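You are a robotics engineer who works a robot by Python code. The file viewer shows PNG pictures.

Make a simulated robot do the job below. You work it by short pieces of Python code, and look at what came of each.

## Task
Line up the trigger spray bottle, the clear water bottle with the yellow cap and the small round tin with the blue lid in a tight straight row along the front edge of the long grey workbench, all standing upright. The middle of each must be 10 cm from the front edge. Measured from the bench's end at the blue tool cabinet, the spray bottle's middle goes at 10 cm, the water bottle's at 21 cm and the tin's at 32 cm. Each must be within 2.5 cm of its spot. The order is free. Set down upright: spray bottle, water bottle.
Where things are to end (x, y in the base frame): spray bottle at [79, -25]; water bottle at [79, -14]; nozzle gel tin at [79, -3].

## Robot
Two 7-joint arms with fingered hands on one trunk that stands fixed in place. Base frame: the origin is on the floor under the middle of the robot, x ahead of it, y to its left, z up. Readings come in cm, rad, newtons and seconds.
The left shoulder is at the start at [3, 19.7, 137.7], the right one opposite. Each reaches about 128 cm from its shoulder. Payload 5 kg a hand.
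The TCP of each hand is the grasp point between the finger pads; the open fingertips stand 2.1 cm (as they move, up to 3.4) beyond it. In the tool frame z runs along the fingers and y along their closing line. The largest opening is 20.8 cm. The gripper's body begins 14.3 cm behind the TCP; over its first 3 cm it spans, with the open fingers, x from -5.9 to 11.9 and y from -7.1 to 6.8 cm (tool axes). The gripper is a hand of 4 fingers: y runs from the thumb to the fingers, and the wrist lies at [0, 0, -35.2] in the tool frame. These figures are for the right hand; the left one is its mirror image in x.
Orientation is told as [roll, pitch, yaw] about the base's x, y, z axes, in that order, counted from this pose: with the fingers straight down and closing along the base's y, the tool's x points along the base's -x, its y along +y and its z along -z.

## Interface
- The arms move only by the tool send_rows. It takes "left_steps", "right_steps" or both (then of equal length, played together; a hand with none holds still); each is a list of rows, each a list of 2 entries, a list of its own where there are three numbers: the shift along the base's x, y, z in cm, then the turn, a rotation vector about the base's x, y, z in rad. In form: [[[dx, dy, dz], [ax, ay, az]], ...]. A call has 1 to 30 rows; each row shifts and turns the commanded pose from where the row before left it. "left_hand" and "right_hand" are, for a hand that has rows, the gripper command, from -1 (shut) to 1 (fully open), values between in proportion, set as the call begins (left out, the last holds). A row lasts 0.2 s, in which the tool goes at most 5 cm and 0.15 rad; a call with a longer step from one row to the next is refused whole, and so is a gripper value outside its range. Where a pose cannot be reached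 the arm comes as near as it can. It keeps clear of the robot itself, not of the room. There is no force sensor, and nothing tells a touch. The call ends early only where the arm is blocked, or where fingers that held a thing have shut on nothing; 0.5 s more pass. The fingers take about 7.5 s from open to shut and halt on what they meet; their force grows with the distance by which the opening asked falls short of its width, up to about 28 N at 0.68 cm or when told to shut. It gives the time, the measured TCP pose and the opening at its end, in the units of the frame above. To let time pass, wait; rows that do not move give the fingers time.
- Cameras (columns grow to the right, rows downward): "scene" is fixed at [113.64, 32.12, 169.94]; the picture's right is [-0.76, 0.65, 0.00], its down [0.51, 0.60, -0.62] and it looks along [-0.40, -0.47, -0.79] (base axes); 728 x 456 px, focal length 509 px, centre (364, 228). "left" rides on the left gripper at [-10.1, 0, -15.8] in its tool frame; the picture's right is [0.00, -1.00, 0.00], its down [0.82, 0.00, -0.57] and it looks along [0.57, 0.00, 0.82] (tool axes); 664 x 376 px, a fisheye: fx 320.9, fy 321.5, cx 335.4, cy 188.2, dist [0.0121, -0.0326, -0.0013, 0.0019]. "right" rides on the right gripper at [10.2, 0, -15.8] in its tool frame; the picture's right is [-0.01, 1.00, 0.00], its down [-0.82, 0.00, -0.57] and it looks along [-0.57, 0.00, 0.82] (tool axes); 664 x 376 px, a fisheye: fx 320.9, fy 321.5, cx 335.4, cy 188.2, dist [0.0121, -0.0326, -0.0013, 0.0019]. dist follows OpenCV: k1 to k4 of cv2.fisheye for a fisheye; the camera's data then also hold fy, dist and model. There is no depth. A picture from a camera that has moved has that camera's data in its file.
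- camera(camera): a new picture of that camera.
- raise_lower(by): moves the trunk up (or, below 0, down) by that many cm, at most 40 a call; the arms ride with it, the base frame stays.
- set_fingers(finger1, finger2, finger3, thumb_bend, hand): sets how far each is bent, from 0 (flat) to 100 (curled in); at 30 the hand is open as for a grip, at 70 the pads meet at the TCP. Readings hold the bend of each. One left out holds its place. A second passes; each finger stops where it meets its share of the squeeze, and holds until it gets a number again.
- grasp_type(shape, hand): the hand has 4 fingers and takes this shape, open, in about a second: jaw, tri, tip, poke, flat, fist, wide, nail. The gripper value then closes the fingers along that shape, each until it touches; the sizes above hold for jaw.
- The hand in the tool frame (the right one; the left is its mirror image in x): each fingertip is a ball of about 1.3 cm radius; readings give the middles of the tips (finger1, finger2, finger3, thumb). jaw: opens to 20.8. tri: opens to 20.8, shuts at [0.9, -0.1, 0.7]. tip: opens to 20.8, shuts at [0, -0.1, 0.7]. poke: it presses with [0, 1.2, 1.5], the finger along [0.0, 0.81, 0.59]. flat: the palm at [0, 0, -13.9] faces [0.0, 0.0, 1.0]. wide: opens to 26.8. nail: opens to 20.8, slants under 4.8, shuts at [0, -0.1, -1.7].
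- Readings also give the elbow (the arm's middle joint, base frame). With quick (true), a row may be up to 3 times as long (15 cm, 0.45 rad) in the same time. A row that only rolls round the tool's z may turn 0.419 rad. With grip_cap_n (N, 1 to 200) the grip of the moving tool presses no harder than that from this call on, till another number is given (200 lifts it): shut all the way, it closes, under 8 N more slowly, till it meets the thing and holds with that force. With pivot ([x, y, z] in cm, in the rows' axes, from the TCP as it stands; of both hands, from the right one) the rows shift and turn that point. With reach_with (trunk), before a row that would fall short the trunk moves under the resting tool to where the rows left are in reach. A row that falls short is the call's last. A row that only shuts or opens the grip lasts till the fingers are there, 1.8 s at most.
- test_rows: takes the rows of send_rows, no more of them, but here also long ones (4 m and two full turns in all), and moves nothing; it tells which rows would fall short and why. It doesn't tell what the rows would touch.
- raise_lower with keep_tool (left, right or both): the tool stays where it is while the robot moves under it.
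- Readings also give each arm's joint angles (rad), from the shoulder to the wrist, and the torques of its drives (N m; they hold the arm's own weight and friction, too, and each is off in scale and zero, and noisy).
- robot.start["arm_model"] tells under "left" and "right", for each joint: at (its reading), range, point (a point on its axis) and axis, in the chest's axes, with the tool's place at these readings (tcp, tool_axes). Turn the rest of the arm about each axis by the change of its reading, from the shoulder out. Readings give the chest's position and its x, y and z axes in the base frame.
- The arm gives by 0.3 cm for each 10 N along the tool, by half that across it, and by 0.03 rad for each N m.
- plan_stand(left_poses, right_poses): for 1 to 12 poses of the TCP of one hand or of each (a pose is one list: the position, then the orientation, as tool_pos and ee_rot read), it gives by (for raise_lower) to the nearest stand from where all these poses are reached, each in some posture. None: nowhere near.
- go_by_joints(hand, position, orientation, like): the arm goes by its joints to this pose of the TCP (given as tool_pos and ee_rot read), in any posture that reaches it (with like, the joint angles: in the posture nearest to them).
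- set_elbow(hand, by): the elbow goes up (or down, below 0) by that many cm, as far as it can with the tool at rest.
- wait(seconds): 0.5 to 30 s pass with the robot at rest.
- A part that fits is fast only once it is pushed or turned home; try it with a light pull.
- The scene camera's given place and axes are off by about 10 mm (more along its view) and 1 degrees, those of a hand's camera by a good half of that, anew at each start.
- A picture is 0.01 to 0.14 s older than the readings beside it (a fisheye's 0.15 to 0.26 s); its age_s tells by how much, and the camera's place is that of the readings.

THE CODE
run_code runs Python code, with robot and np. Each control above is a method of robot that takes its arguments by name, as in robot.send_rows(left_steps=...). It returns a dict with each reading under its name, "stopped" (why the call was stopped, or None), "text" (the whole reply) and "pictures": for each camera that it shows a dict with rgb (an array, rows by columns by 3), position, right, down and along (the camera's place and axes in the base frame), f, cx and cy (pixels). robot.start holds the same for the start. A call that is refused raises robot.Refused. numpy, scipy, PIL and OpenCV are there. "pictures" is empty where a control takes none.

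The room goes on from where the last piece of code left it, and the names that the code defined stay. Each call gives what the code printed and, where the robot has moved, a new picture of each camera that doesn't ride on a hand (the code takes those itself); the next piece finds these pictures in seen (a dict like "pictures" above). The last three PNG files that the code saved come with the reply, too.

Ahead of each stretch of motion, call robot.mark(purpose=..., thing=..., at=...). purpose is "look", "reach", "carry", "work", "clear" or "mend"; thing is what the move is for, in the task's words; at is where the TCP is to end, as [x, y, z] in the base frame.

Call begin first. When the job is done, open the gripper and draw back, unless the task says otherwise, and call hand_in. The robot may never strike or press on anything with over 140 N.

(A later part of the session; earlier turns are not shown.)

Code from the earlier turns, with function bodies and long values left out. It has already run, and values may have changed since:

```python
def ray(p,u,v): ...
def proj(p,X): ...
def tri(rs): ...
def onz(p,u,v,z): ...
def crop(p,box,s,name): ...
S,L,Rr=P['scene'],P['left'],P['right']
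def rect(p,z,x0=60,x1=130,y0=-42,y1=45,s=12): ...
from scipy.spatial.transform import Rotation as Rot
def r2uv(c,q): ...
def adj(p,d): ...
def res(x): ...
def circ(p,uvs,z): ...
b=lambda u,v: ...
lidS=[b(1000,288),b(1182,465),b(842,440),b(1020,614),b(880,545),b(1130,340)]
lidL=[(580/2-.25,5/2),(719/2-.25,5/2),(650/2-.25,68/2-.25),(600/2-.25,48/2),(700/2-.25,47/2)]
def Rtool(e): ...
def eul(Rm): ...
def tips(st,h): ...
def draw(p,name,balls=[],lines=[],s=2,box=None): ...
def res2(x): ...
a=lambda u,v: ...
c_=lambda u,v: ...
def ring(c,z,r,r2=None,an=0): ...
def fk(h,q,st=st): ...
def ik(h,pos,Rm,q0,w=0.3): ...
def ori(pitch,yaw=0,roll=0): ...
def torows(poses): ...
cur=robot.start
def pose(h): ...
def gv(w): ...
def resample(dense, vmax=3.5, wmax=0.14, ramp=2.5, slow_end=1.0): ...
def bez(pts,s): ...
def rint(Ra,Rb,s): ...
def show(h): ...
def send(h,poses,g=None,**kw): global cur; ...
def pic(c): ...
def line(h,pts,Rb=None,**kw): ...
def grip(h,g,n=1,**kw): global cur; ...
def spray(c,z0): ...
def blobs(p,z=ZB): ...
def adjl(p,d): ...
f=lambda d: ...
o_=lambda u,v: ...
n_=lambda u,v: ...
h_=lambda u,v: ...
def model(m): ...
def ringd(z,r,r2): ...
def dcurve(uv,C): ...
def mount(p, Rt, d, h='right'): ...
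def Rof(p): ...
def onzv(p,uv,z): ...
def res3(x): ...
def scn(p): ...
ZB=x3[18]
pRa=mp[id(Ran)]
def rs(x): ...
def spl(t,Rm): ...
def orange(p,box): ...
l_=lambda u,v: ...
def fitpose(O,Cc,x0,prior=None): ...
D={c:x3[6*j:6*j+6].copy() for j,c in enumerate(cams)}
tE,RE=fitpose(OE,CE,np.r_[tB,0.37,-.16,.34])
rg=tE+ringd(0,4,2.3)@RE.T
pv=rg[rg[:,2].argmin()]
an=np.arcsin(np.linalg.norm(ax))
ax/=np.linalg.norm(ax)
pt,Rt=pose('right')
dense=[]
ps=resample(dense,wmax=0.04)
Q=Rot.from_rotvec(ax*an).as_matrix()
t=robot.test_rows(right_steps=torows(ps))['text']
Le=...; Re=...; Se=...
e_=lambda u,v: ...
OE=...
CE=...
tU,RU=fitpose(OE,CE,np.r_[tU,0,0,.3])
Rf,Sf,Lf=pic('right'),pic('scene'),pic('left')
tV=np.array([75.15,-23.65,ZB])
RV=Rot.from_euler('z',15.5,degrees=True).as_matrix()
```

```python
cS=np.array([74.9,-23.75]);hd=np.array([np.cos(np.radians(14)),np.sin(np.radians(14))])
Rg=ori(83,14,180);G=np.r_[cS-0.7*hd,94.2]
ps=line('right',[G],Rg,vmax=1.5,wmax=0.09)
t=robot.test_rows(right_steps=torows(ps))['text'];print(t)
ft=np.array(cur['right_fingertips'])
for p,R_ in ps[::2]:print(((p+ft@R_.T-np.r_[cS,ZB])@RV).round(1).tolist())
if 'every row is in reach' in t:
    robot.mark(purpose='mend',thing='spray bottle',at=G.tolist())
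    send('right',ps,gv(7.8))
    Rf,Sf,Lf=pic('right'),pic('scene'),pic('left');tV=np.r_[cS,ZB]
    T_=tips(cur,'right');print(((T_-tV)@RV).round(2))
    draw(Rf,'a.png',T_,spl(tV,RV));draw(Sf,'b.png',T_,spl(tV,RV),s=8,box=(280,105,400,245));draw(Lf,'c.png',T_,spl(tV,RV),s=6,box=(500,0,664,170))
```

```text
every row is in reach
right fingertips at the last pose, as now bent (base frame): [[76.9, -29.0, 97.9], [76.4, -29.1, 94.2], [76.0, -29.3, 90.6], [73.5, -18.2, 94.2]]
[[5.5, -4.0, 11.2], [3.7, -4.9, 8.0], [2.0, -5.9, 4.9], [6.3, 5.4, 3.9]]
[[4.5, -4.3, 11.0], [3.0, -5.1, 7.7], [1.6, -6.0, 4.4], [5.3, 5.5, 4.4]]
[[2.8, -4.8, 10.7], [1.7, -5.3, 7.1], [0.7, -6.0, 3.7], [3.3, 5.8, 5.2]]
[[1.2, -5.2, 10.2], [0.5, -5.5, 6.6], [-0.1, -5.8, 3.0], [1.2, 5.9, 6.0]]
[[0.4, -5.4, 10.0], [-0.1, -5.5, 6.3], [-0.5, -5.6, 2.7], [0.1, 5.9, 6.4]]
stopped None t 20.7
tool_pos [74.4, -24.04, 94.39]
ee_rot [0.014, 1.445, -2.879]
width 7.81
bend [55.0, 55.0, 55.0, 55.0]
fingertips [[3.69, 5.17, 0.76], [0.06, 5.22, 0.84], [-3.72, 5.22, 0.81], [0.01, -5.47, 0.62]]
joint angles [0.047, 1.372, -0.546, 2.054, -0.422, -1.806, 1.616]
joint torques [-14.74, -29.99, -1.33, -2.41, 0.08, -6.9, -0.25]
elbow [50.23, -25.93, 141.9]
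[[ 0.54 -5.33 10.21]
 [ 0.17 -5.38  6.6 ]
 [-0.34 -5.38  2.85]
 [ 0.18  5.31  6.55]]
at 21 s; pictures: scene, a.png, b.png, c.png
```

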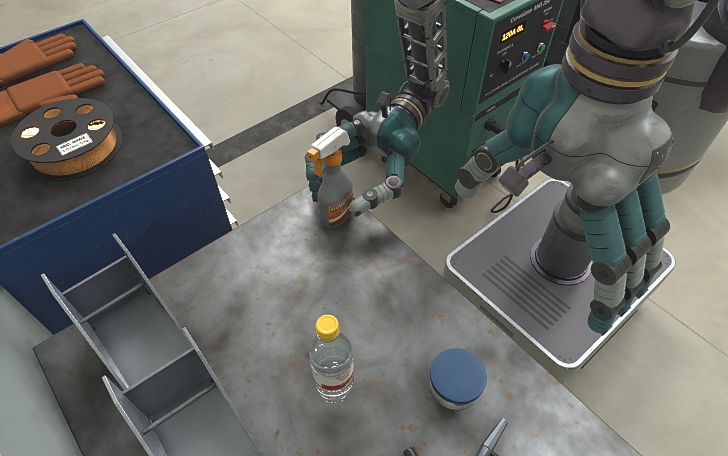

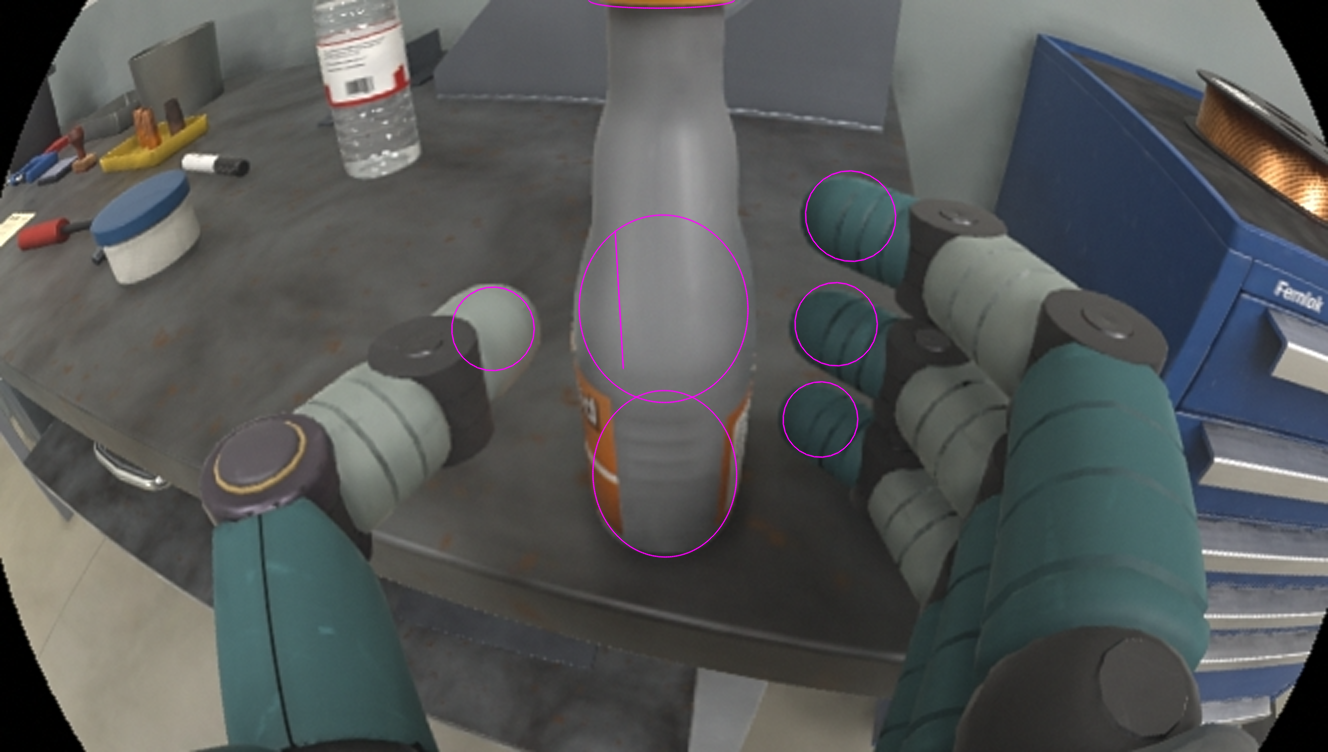

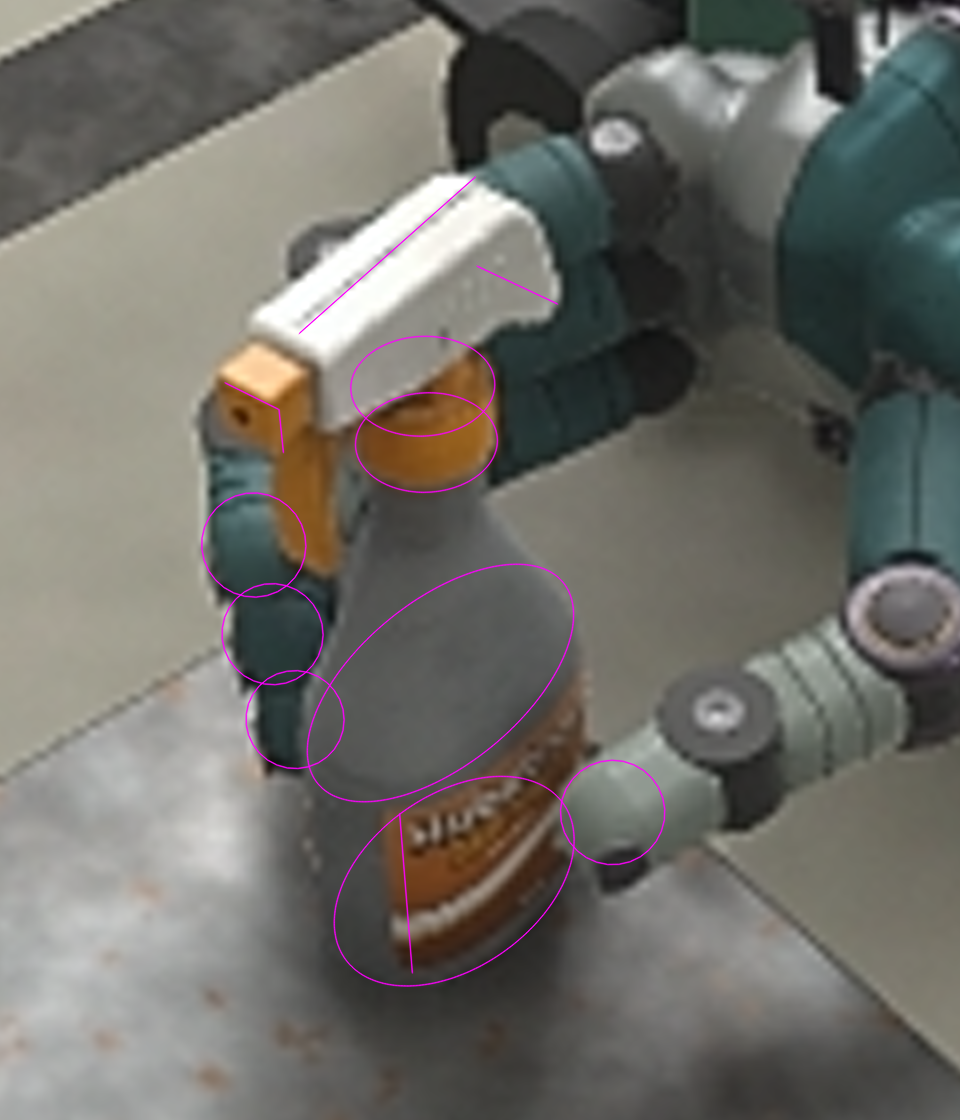

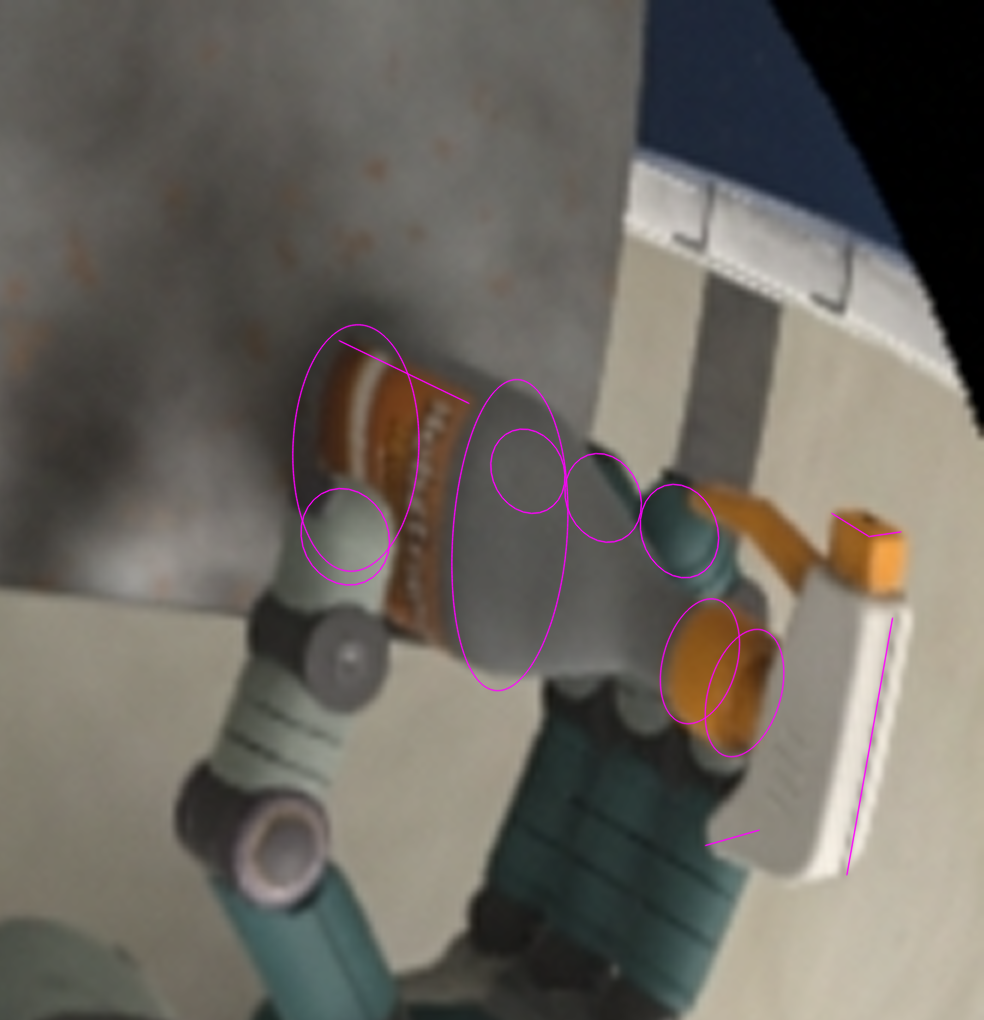

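```python
grip('right',-1,1,grip_cap_n=200)
Rh,Sh,Lh=pic('right'),pic('scene'),pic('left');tqA=cur['right_joint torques']
print(orange(Sf,(300,140,350,180)),orange(Sh,(300,140,350,180)))
T_=tips(cur,'right');print(((T_-tV)@RV).round(2))
draw(Rh,'a.png',T_,spl(tV,RV));draw(Sh,'b.png',T_,spl(tV,RV),s=8,box=(280,105,400,245))
print(cur['text'])
```

```text
stopped None t 23.0
tool_pos [74.34, -24.06, 94.29]
ee_rot [0.017, 1.445, -2.877]
width 4.5
bend [63.0, 61.0, 61.0, 61.0]
fingertips [[3.67, 3.17, 0.75], [0.03, 3.56, 0.82], [-3.63, 3.56, 0.84], [0.07, -3.67, 0.5]]
joint angles [0.047, 1.372, -0.545, 2.054, -0.421, -1.806, 1.614]
joint torques [-15.0, -30.16, -1.97, -1.64, 0.14, -6.89, -0.13]
elbow [50.44, -25.98, 141.82]
(np.float64(325.18), np.float64(160.34), 289) (np.float64(325.19), np.float64(160.38), 294)
[[ 0.51 -3.34 10.09]
 [ 0.11 -3.73  6.47]
 [-0.33 -3.72  2.83]
 [-0.03  3.51  6.53]]
clock: 23.0
left_tool_pos: [73.3, 17.4, 120.11]
left_ee_rot: [0.0, 0.002, 0.0]
left_width: 20.77
left_shape: jaw
left_bend: [30.0, 30.0, 30.0, 30.0]
left_fingertips: [[-3.72, 11.66, 0.87], [-0.01, 11.73, 0.8], [3.67, 11.71, 0.76], [-0.01, -12.05, 0.59]]
left_joint angles: [-0.201, 0.611, -0.117, 1.545, -0.326, 1.047, 1.845]
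left_joint torques: [-17.28, -51.56, 3.44, -16.62, -0.45, 0.48, -0.37]
left_elbow: [33.5, 27.13, 174.39]
right_tool_pos: [74.34, -24.06, 94.29]
right_ee_rot: [0.017, 1.445, -2.877]
right_width: 4.5
right_shape: jaw
right_bend: [63.0, 61.0, 61.0, 61.0]
right_fingertips: [[3.67, 3.17, 0.75], [0.03, 3.56, 0.82], [-3.63, 3.56, 0.84], [0.07, -3.67, 0.5]]
right_joint angles: [0.047, 1.372, -0.545, 2.054, -0.421, -1.806, 1.614]
right_joint torques: [-15.0, -30.16, -1.97, -1.64, 0.14, -6.89, -0.13]
right_elbow: [50.44, -25.98, 141.82]
right joints allow a turn about the tool's z of: [3.665, -5.585]
trunk travel left (down, up): [-22.9, 26.1]
chest position: [0.7, 0.01, 137.57]
chest axes: [[1.0, 0.0001, -0.0044], [0.0, 1.0, 0.0002], [0.0044, -0.0002, 1.0]]
at 23 s; pictures: scene, a.png, b.png
```

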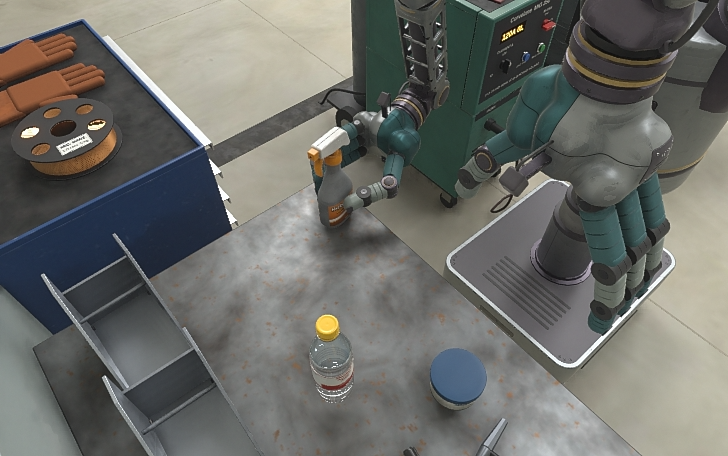

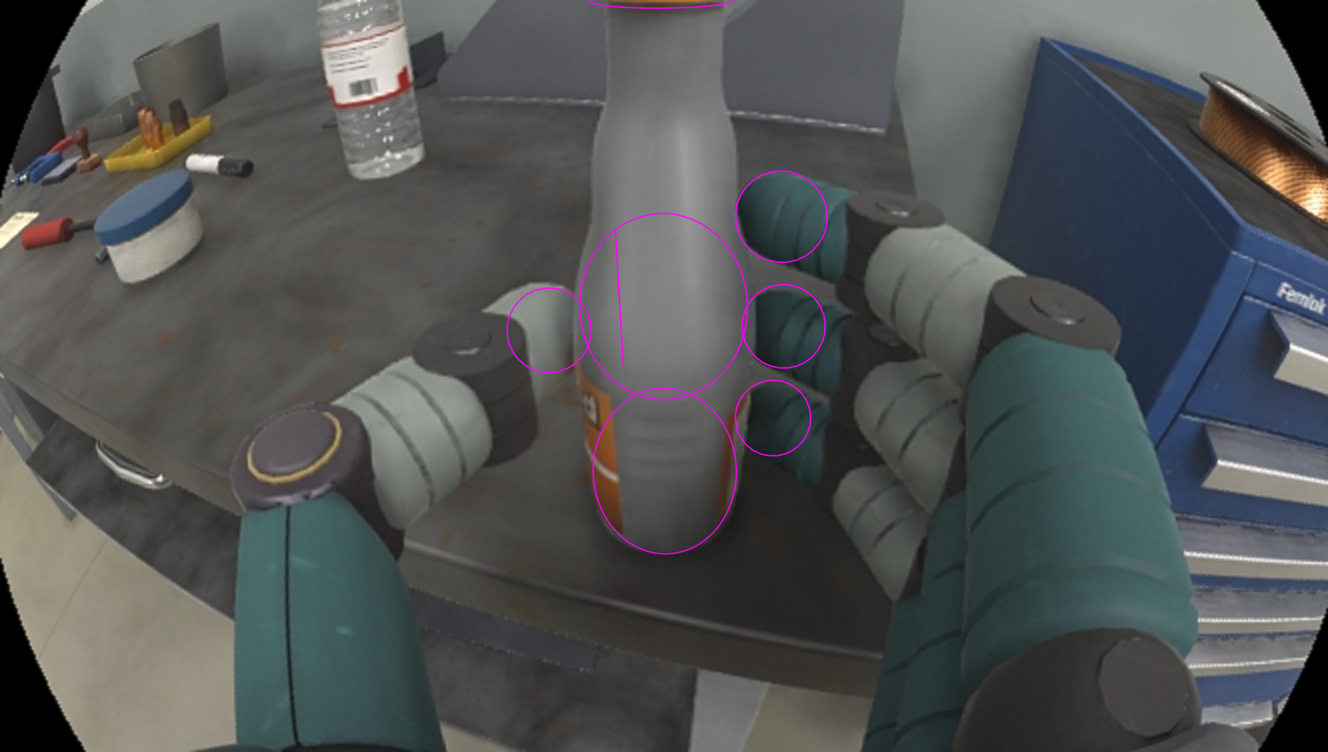

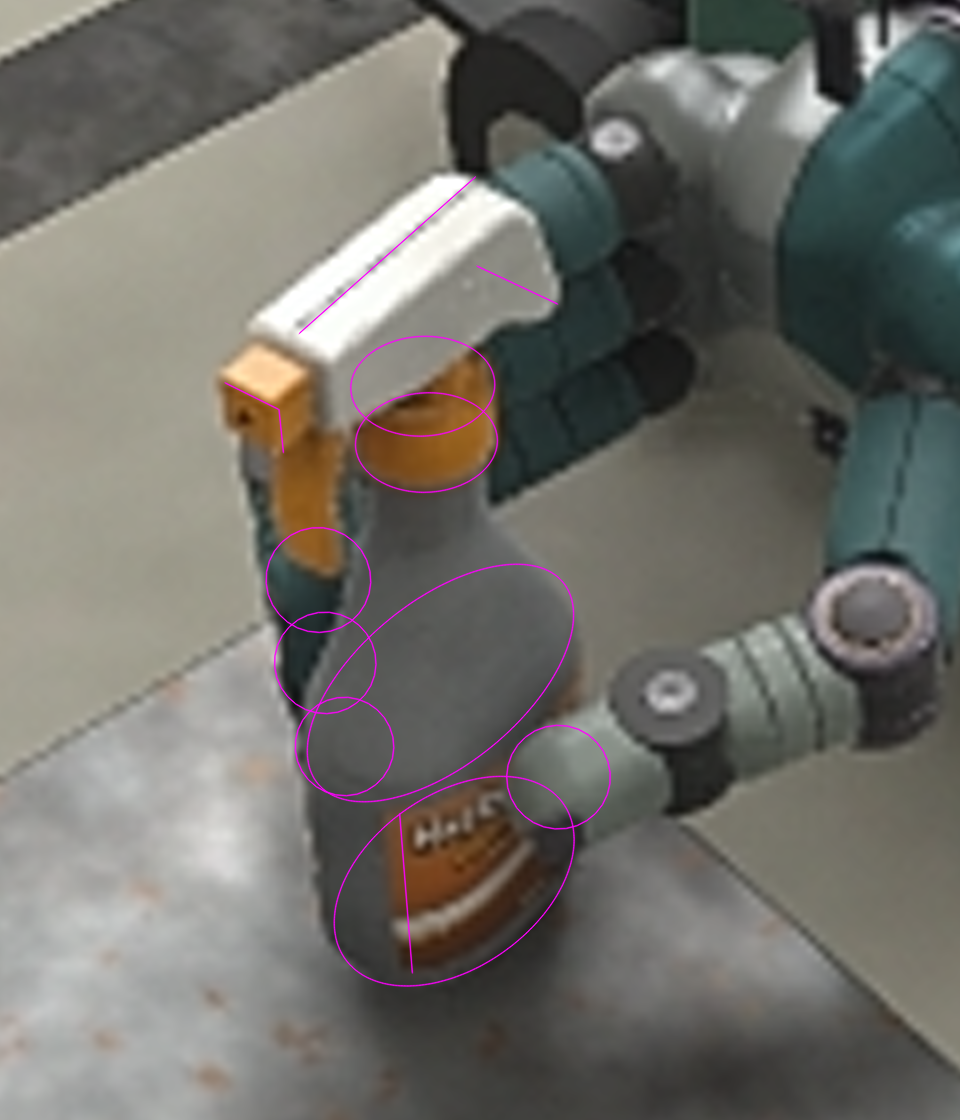

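```python
pg,Rgr=pose('right');Q=Rot.from_euler('z',-12,degrees=True).as_matrix()
E=np.array([78.9,-25.0,ZB])+Q@(pg-np.array([75.0,-23.7,ZB]))
robot.mark(purpose='carry',thing='spray bottle',at=E.tolist())
ps=line('right',[pg+[0,0,1.5],E+[0,0,1.3],E+[0,0,0.8]],Q@Rgr,vmax=1.3,wmax=0.06)
ps=[ps[0]]*2+ps;print(len(ps))
send('right',ps)
Ri,Si=pic('right'),pic('scene')
p,R_=pose('right');Qn=R_@Rgr.T;tW=p+Qn@(tV-pg);RW=Qn@RV
T_=tips(cur,'right')
draw(Ri,'a.png',T_,spl(tW,RW));draw(Si,'b.png',T_,spl(tW,RW),s=8,box=(260,110,380,250))
```

```text
9
stopped None t 25.0
tool_pos [78.19, -25.11, 95.17]
ee_rot [0.018, 1.445, -3.084]
width 4.5
bend [63.0, 61.0, 61.0, 61.0]
fingertips [[3.67, 3.17, 0.75], [0.03, 3.56, 0.82], [-3.63, 3.56, 0.84], [0.07, -3.67, 0.5]]
joint angles [0.038, 1.332, -0.401, 2.046, -0.175, -1.717, 1.566]
joint torques [-16.69, -33.98, 0.87, -5.54, -0.18, -9.32, -0.09]
elbow [50.24, -25.66, 143.3]
at 25 s; pictures: scene, a.png, b.png
```

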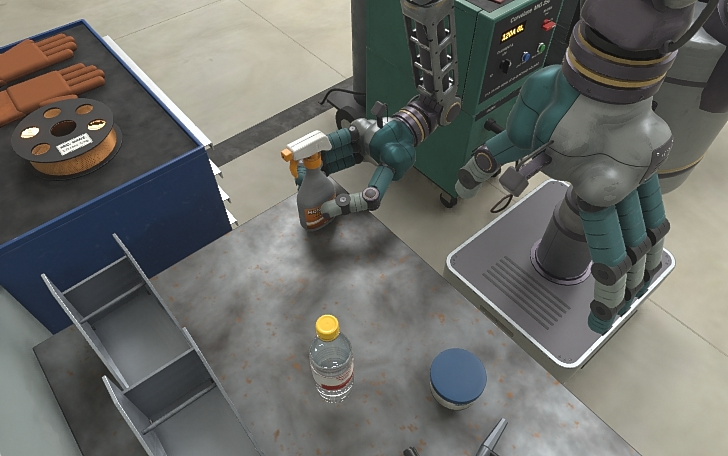

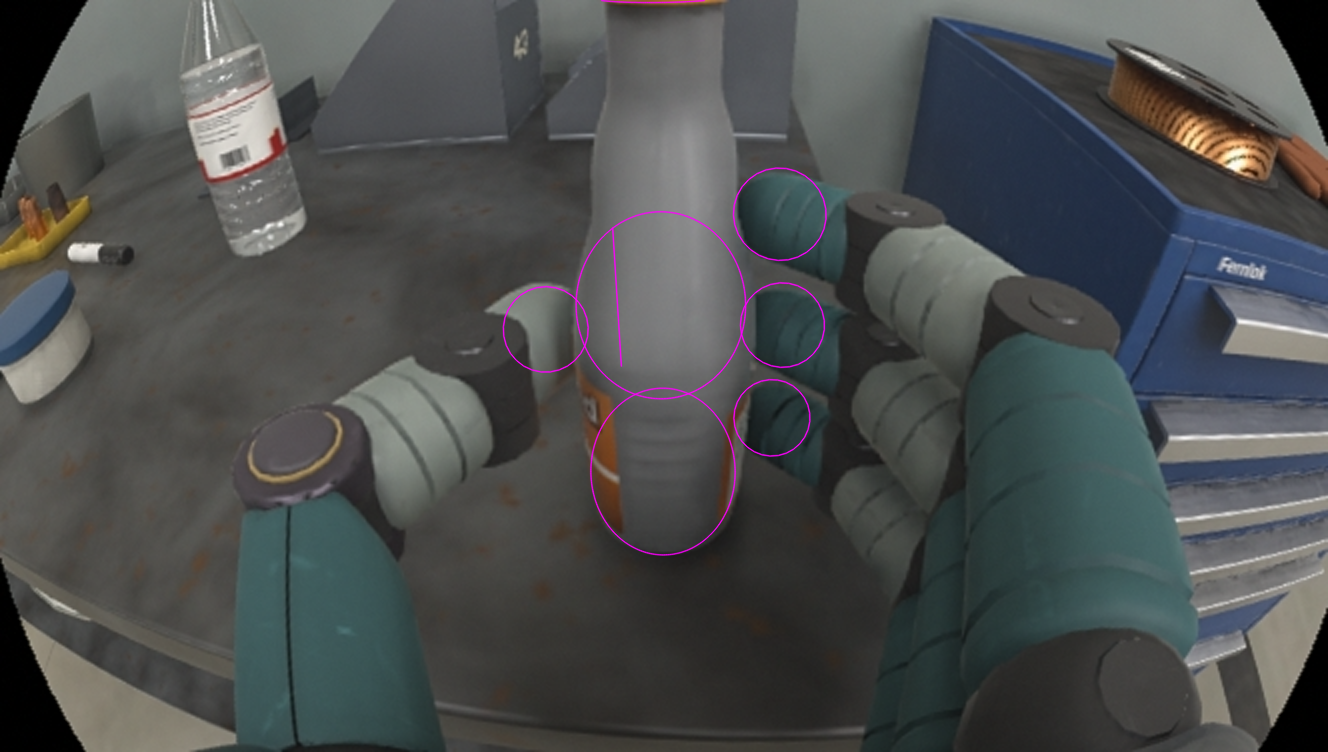

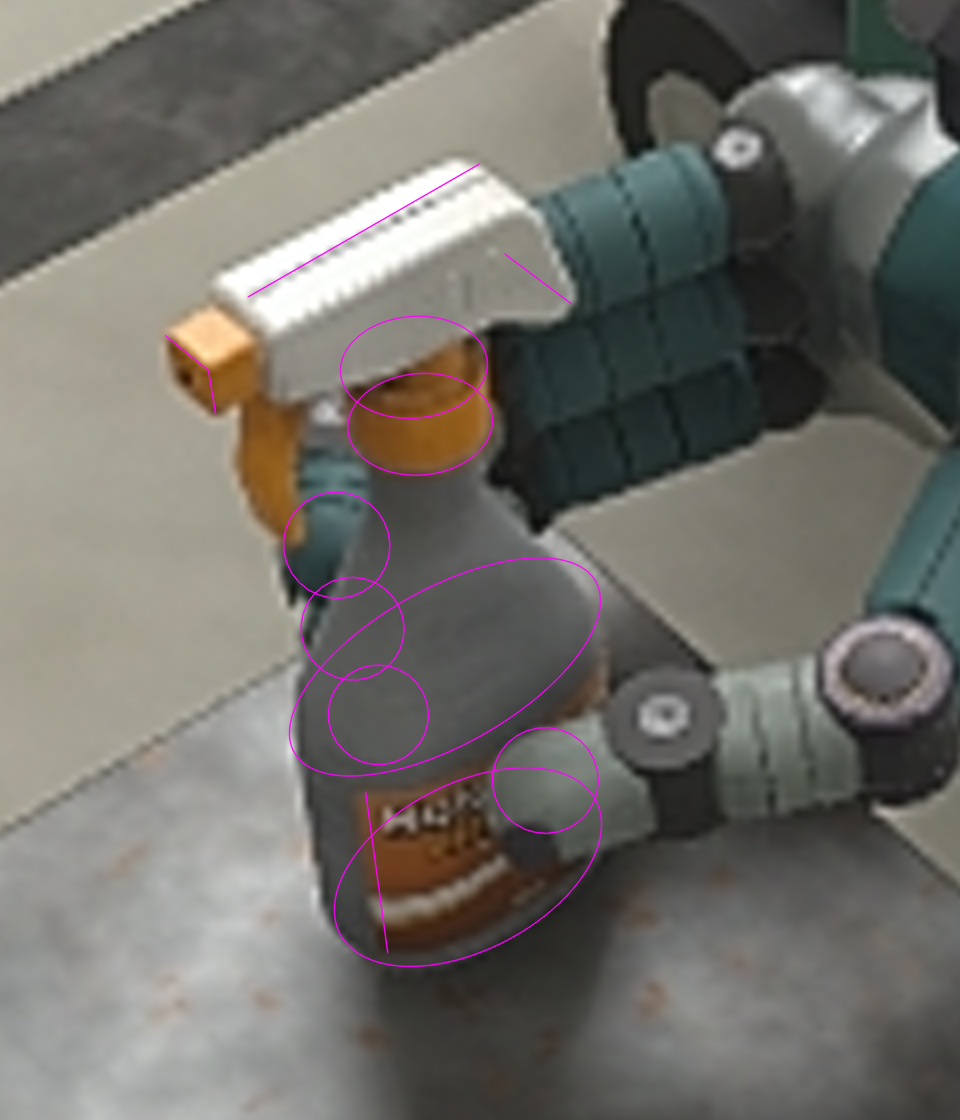

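```python
cur=robot.send_rows(right_steps=[[[0,0.03,-0.4],[0,0,0]],[[0,0.03,-0.35],[0,0,0]],[[0,0,-0.28],[0,0,0]]]);show('right')
```

```text
stopped None t 26.0
tool_pos [78.28, -25.12, 94.36]
ee_rot [0.039, 1.452, -3.067]
width 4.5
bend [62.0, 61.0, 61.0, 61.0]
fingertips [[3.69, 3.29, 0.84], [0.03, 3.56, 0.82], [-3.63, 3.56, 0.84], [0.07, -3.67, 0.5]]
joint angles [0.035, 1.356, -0.405, 2.026, -0.157, -1.726, 1.573]
joint torques [-15.1, -29.05, 2.04, -3.06, -0.38, -4.93, -0.23]
elbow [50.62, -24.99, 142.5]
at 26 s; pictures: scene
```

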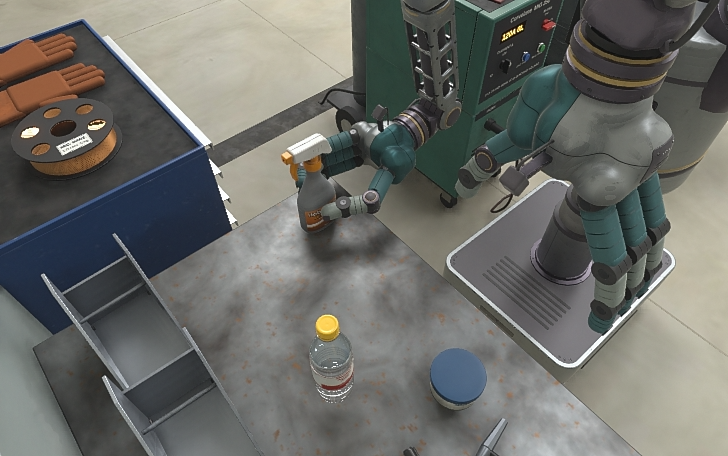

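```python
p0,Ra_=pose('right');E=np.array([62,-36,103.]);Rb2=ori(55,3,180)
ps=line('right',[p0+[-9,-0.3,1],[64,-25.8,98],E],Rb2,vmax=3.0,wmax=0.1)
t=robot.test_rows(right_steps=torows(ps))['text'];print(t);print([p.round(1).tolist() for p,_ in ps])
if 'every row is in reach' in t:
    robot.mark(purpose='clear',thing='spray bottle',at=E.tolist())
    grip('right',gv(9.5),1)
    if cur['right_width']>7.5:
        send('right',ps)
    Si=pic('scene');Li=pic('left');tW=np.array([78.9,-25,ZB]);RW=Rot.from_euler('z',3,degrees=True).as_matrix()
    draw(Si,'b.png',[],spl(tW,RW),s=8,box=(260,110,380,250))
    S3=adj(S,D['scene']);L3=adj(L,D['left'])
    for z in [92,92.5,93]:print(z,circ(S3,lidS,z),circ(L3,lidL,z))
    print('cap',tri([ray(S3,*b(222,143)),ray(pRa,*h_(122,10))]))
    ls=[ring([98.1,4.8],ZB+.3,2.9),ring([98.1,4.8],ZB+7,3.2),ring([98.1,4.8],ZB+14,3.2),ring([98.1,4.8],ZB+21.3,1.5),ring([83,17.9],92.7,4.5),ring([83,17.9],91.7,4.5),ring([83,17.9],ZB,3.8)]
    draw(Ri,'a.png',[],ls,s=4,box=(0,0,250,230));draw(pRa,'c.png',[],ls,s=4,box=(0,0,250,320))
```

```text
every row is in reach
right fingertips at the last pose, as now bent (base frame): [[64.8, -39.1, 105.3], [62.7, -39.5, 102.3], [60.6, -39.6, 99.2], [62.1, -32.2, 102.5]]
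[[78.3, -25.1, 94.4], [77.3, -25.2, 94.5], [75.2, -25.2, 94.8], [72.4, -25.5, 95.4], [69.6, -26.0, 96.3], [67.1, -27.1, 97.4], [65.1, -28.8, 98.8], [63.6, -30.9, 100.2], [62.7, -33.3, 101.6], [62.2, -35.2, 102.6], [62.0, -36.0, 103.0]]
stopped None t 27.5
tool_pos [78.17, -24.99, 94.07]
ee_rot [0.049, 1.449, -3.059]
width 9.37
bend [52.0, 52.0, 52.0, 52.0]
fingertips [[3.66, 5.98, 0.77], [-0.01, 5.99, 0.79], [-3.76, 6.02, 0.87], [-0.09, -6.27, 0.5]]
joint angles [0.037, 1.36, -0.405, 2.023, -0.157, -1.726, 1.571]
joint torques [-15.36, -31.24, 0.91, -4.04, -0.09, -6.79, -0.15]
elbow [50.21, -25.09, 142.4]
stopped None t 30.4
tool_pos [61.8, -35.93, 102.73]
ee_rot [-0.015, 0.958, -3.101]
width 9.43
bend [52.0, 52.0, 52.0, 52.0]
fingertips [[3.66, 5.98, 0.77], [-0.01, 5.99, 0.79], [-3.76, 6.02, 0.87], [-0.09, -6.27, 0.5]]
joint angles [-0.065, 0.806, -0.761, 2.498, -0.578, -1.222, 1.679]
joint torques [-11.95, -22.11, -1.04, -4.68, 0.43, -5.62, -0.24]
elbow [39.6, -30.68, 166.52]
92 (array([82.65, 18.03]), np.float64(9.21)) (array([83.02, 18.16]), np.float64(9.1))
92.5 (array([82.85, 18.12]), np.float64(9.15)) (array([83.03, 18.15]), np.float64(9.0))
93 (array([83.06, 18.22]), np.float64(9.1)) (array([83.04, 18.14]), np.float64(8.89))
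cap (array([ 98.06,   4.92, 109.14]), [0.09, 0.09])
at 30 s; pictures: scene, b.png, a.png, c.png
```

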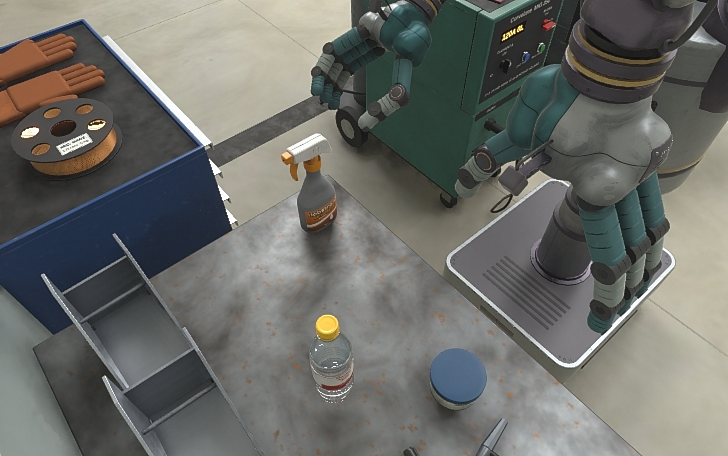

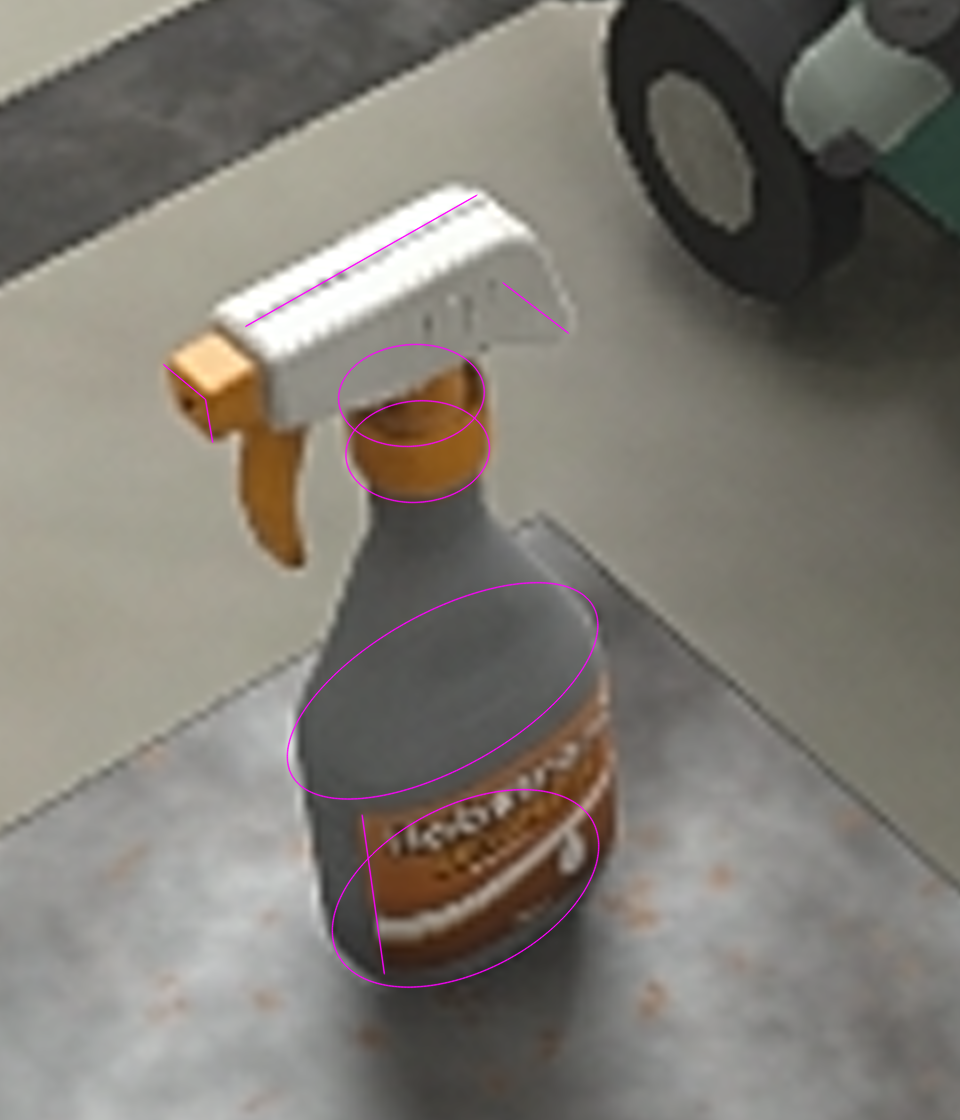

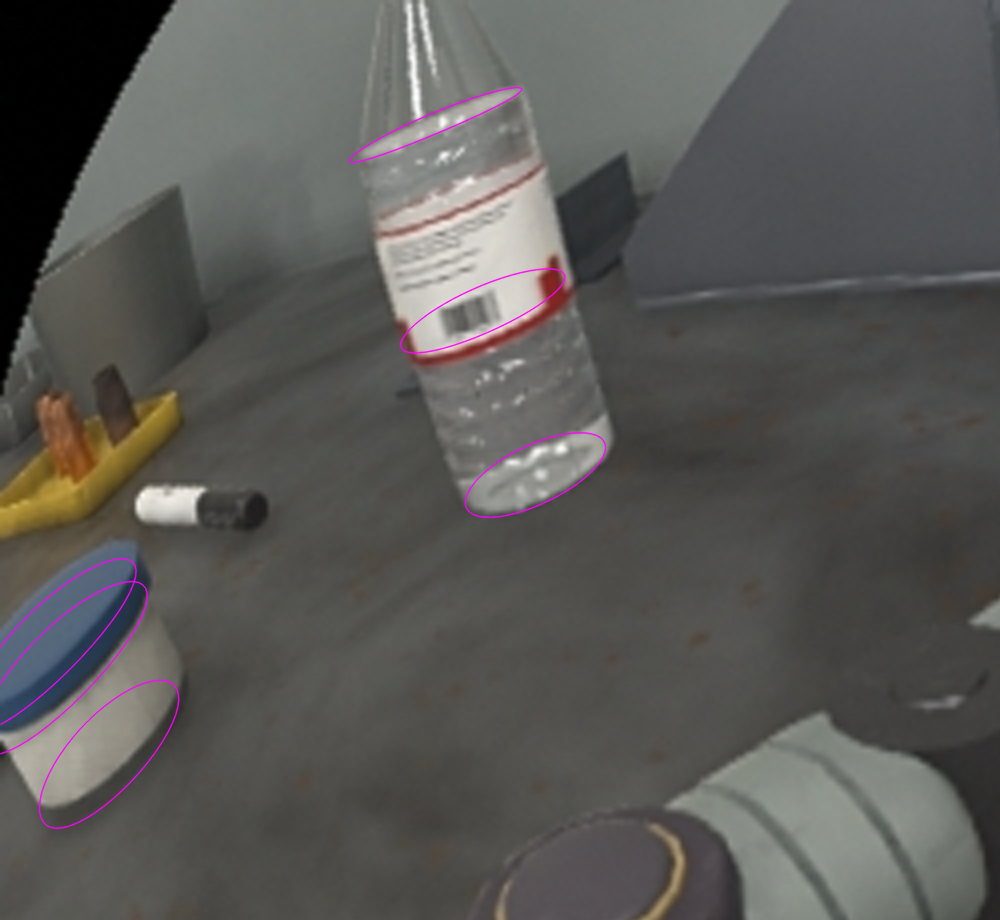

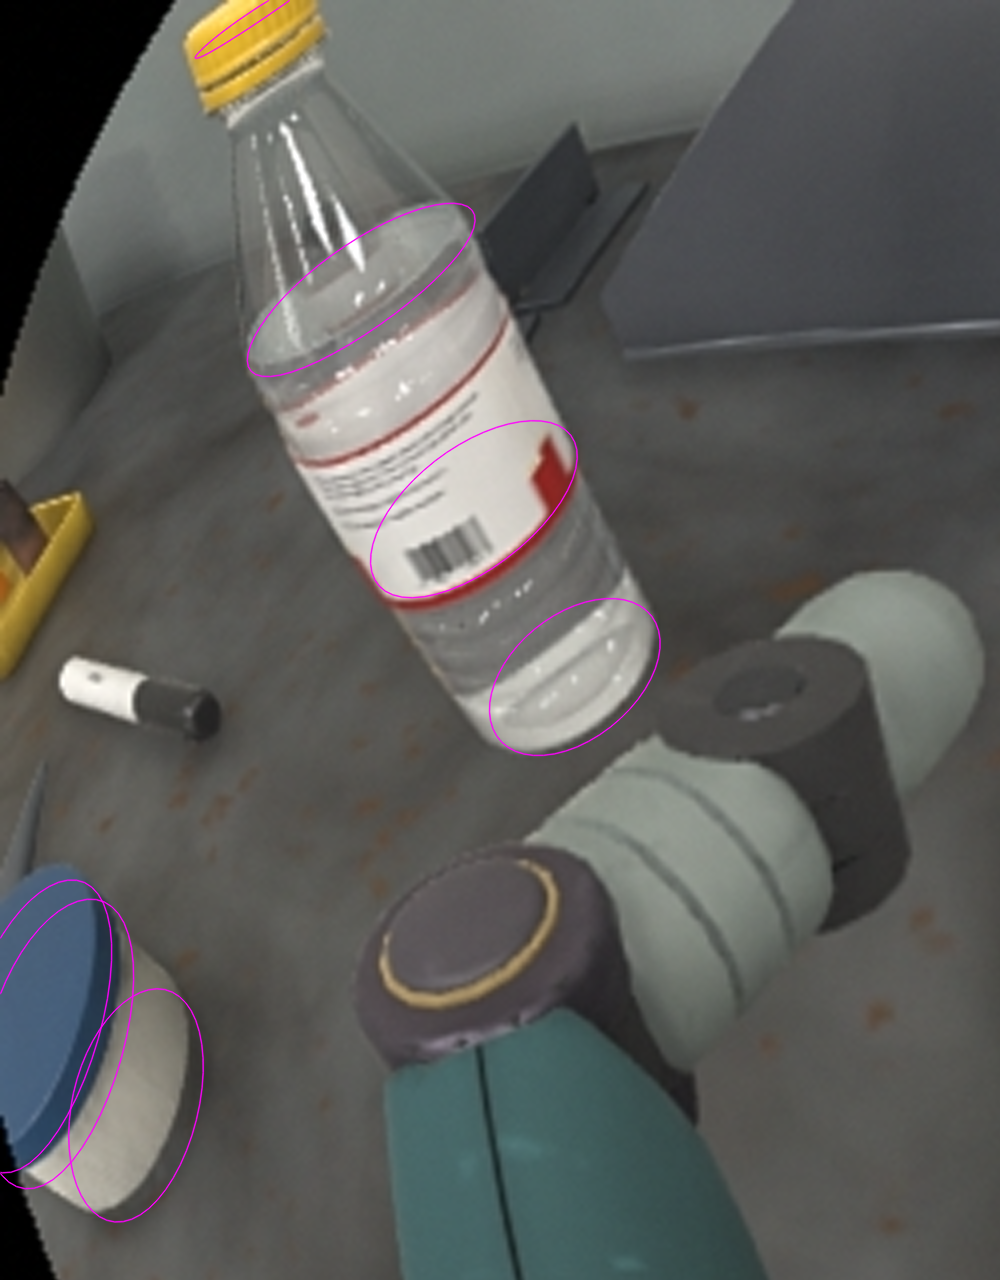

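```python
p0,Ra_=pose('left');G=np.array([83.1,18.2,91.35]);Rg=ori(0)
ps=line('left',[[82,18.2,111],G+[0,0,12],G],Rg,vmax=2.1,slow_end=1.5);print(len(ps))
t=robot.test_rows(left_steps=torows(ps+[(G+[0,0,3],Rg),(np.array([79,-3,94.3]),Rg),(np.array([79,-3,91.3]),Rg)]))['text'];print(t)
if 'every row is in reach' in t:
    robot.mark(purpose='reach',thing='tin with the blue lid',at=G.tolist())
    send('left',ps,gv(11.2))
    Lj,Sj=pic('left'),pic('scene');T_=tips(cur,'left');print(T_.round(2))
    def tinl(c,z0=ZB):return [ring(c,z0+5.2,4.5),ring(c,z0,3.9)]
    draw(Lj,'a.png',T_,tinl(G));draw(Sj,'b.png',T_,tinl(G))
```

```text
19
every row is in reach
left fingertips at the last pose, as now bent (base frame): [[82.5, 8.8, 90.6], [78.8, 8.8, 90.6], [75.1, 8.8, 90.6], [78.9, -14.9, 90.8]]
stopped None t 35.3
tool_pos [83.02, 18.35, 91.41]
ee_rot [0.0, 0.002, 0.0]
width 11.14
bend [49.0, 49.0, 49.0, 49.0]
fingertips [[-3.71, 6.92, 0.8], [-0.02, 6.95, 0.8], [3.66, 6.98, 0.78], [-0.05, -7.07, 0.59]]
joint angles [-0.049, 1.121, -0.14, 1.225, -0.309, 0.817, 1.772]
joint torques [-22.0, -67.83, 2.49, -14.79, -0.39, 0.05, -0.51]
elbow [47.91, 24.06, 154.34]
[[86.73 25.27 90.6 ]
 [83.04 25.3  90.61]
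 [79.36 25.33 90.64]
 [83.07 11.28 90.82]]
at 35 s; pictures: scene, a.png, b.png
```

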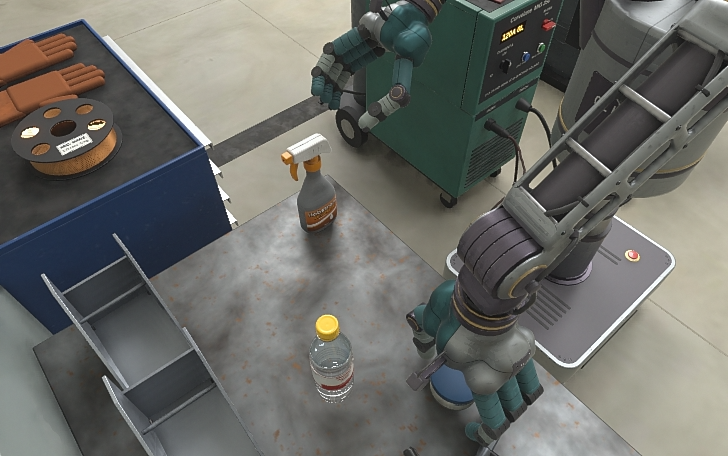

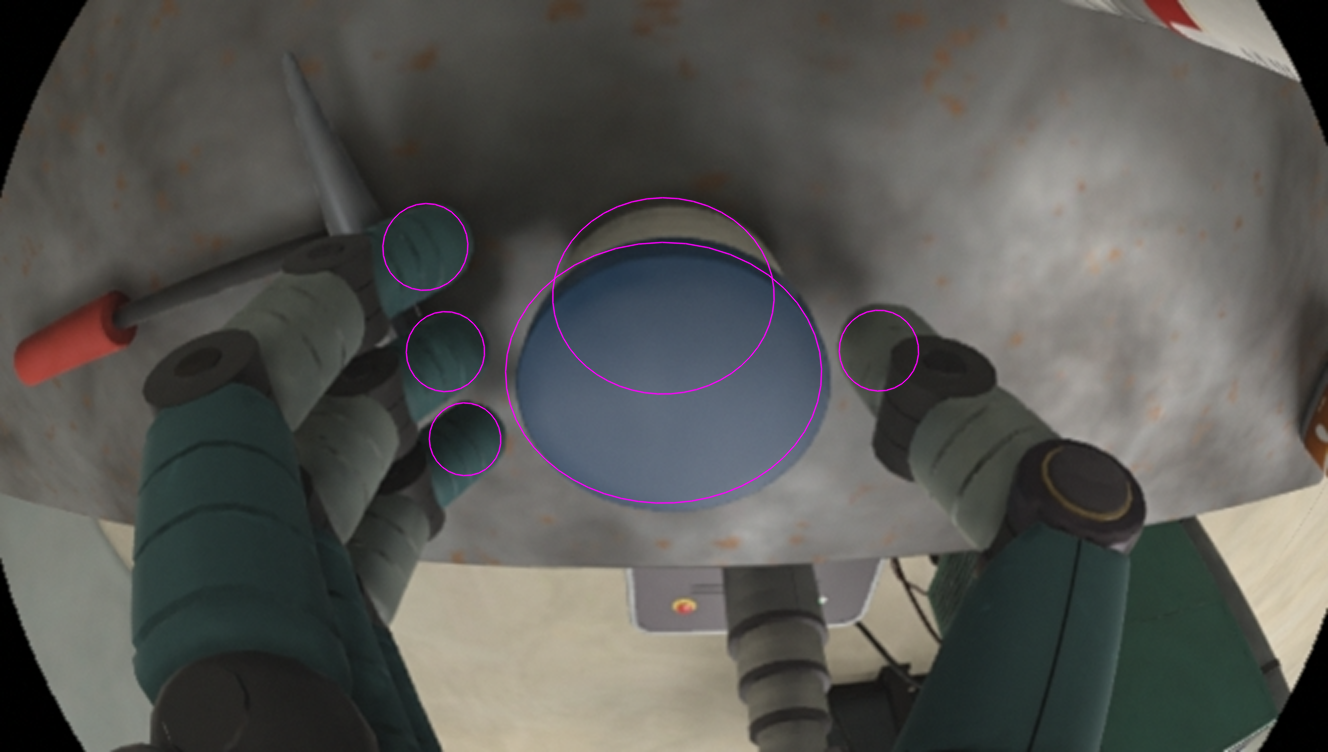

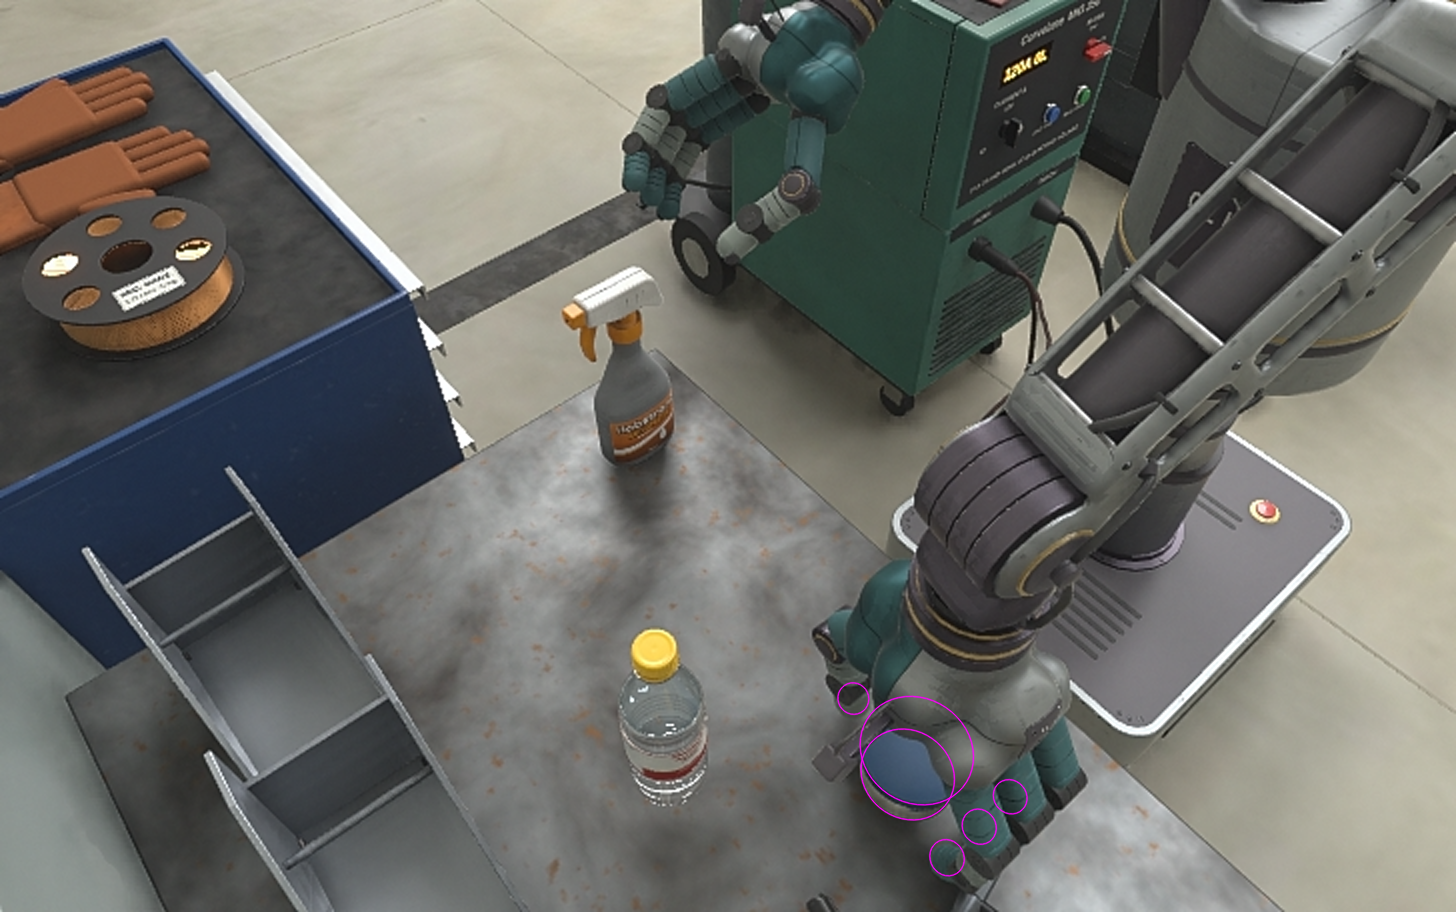

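```python
grip('left',-1,1)
Lj=pic('left');T_=tips(cur,'left');print(T_.round(2));cT=np.array([82.85,17.95]);print(np.linalg.norm(T_[:,:2]-cT,axis=1))
draw(Lj,'a.png',T_,tinl(cT))
```

```text
stopped None t 38.9
tool_pos [82.98, 18.35, 91.43]
ee_rot [0.001, 0.002, 0.0]
width 6.26
bend [63.0, 57.0, 63.0, 55.0]
fingertips [[-3.68, 3.13, 0.79], [-0.03, 4.69, 0.86], [3.67, 3.01, 0.85], [-0.03, -5.33, 0.5]]
joint angles [-0.049, 1.119, -0.141, 1.227, -0.311, 0.817, 1.773]
joint torques [-21.98, -68.61, 2.3, -14.99, -0.4, 0.16, -0.65]
elbow [47.77, 23.92, 154.36]
[[86.66 21.48 90.64]
 [83.01 23.04 90.57]
 [79.31 21.36 90.59]
 [83.01 13.02 90.92]]
[5.19331508 5.09331789 4.91705519 4.93206058]
at 39 s; pictures: scene, a.png
```

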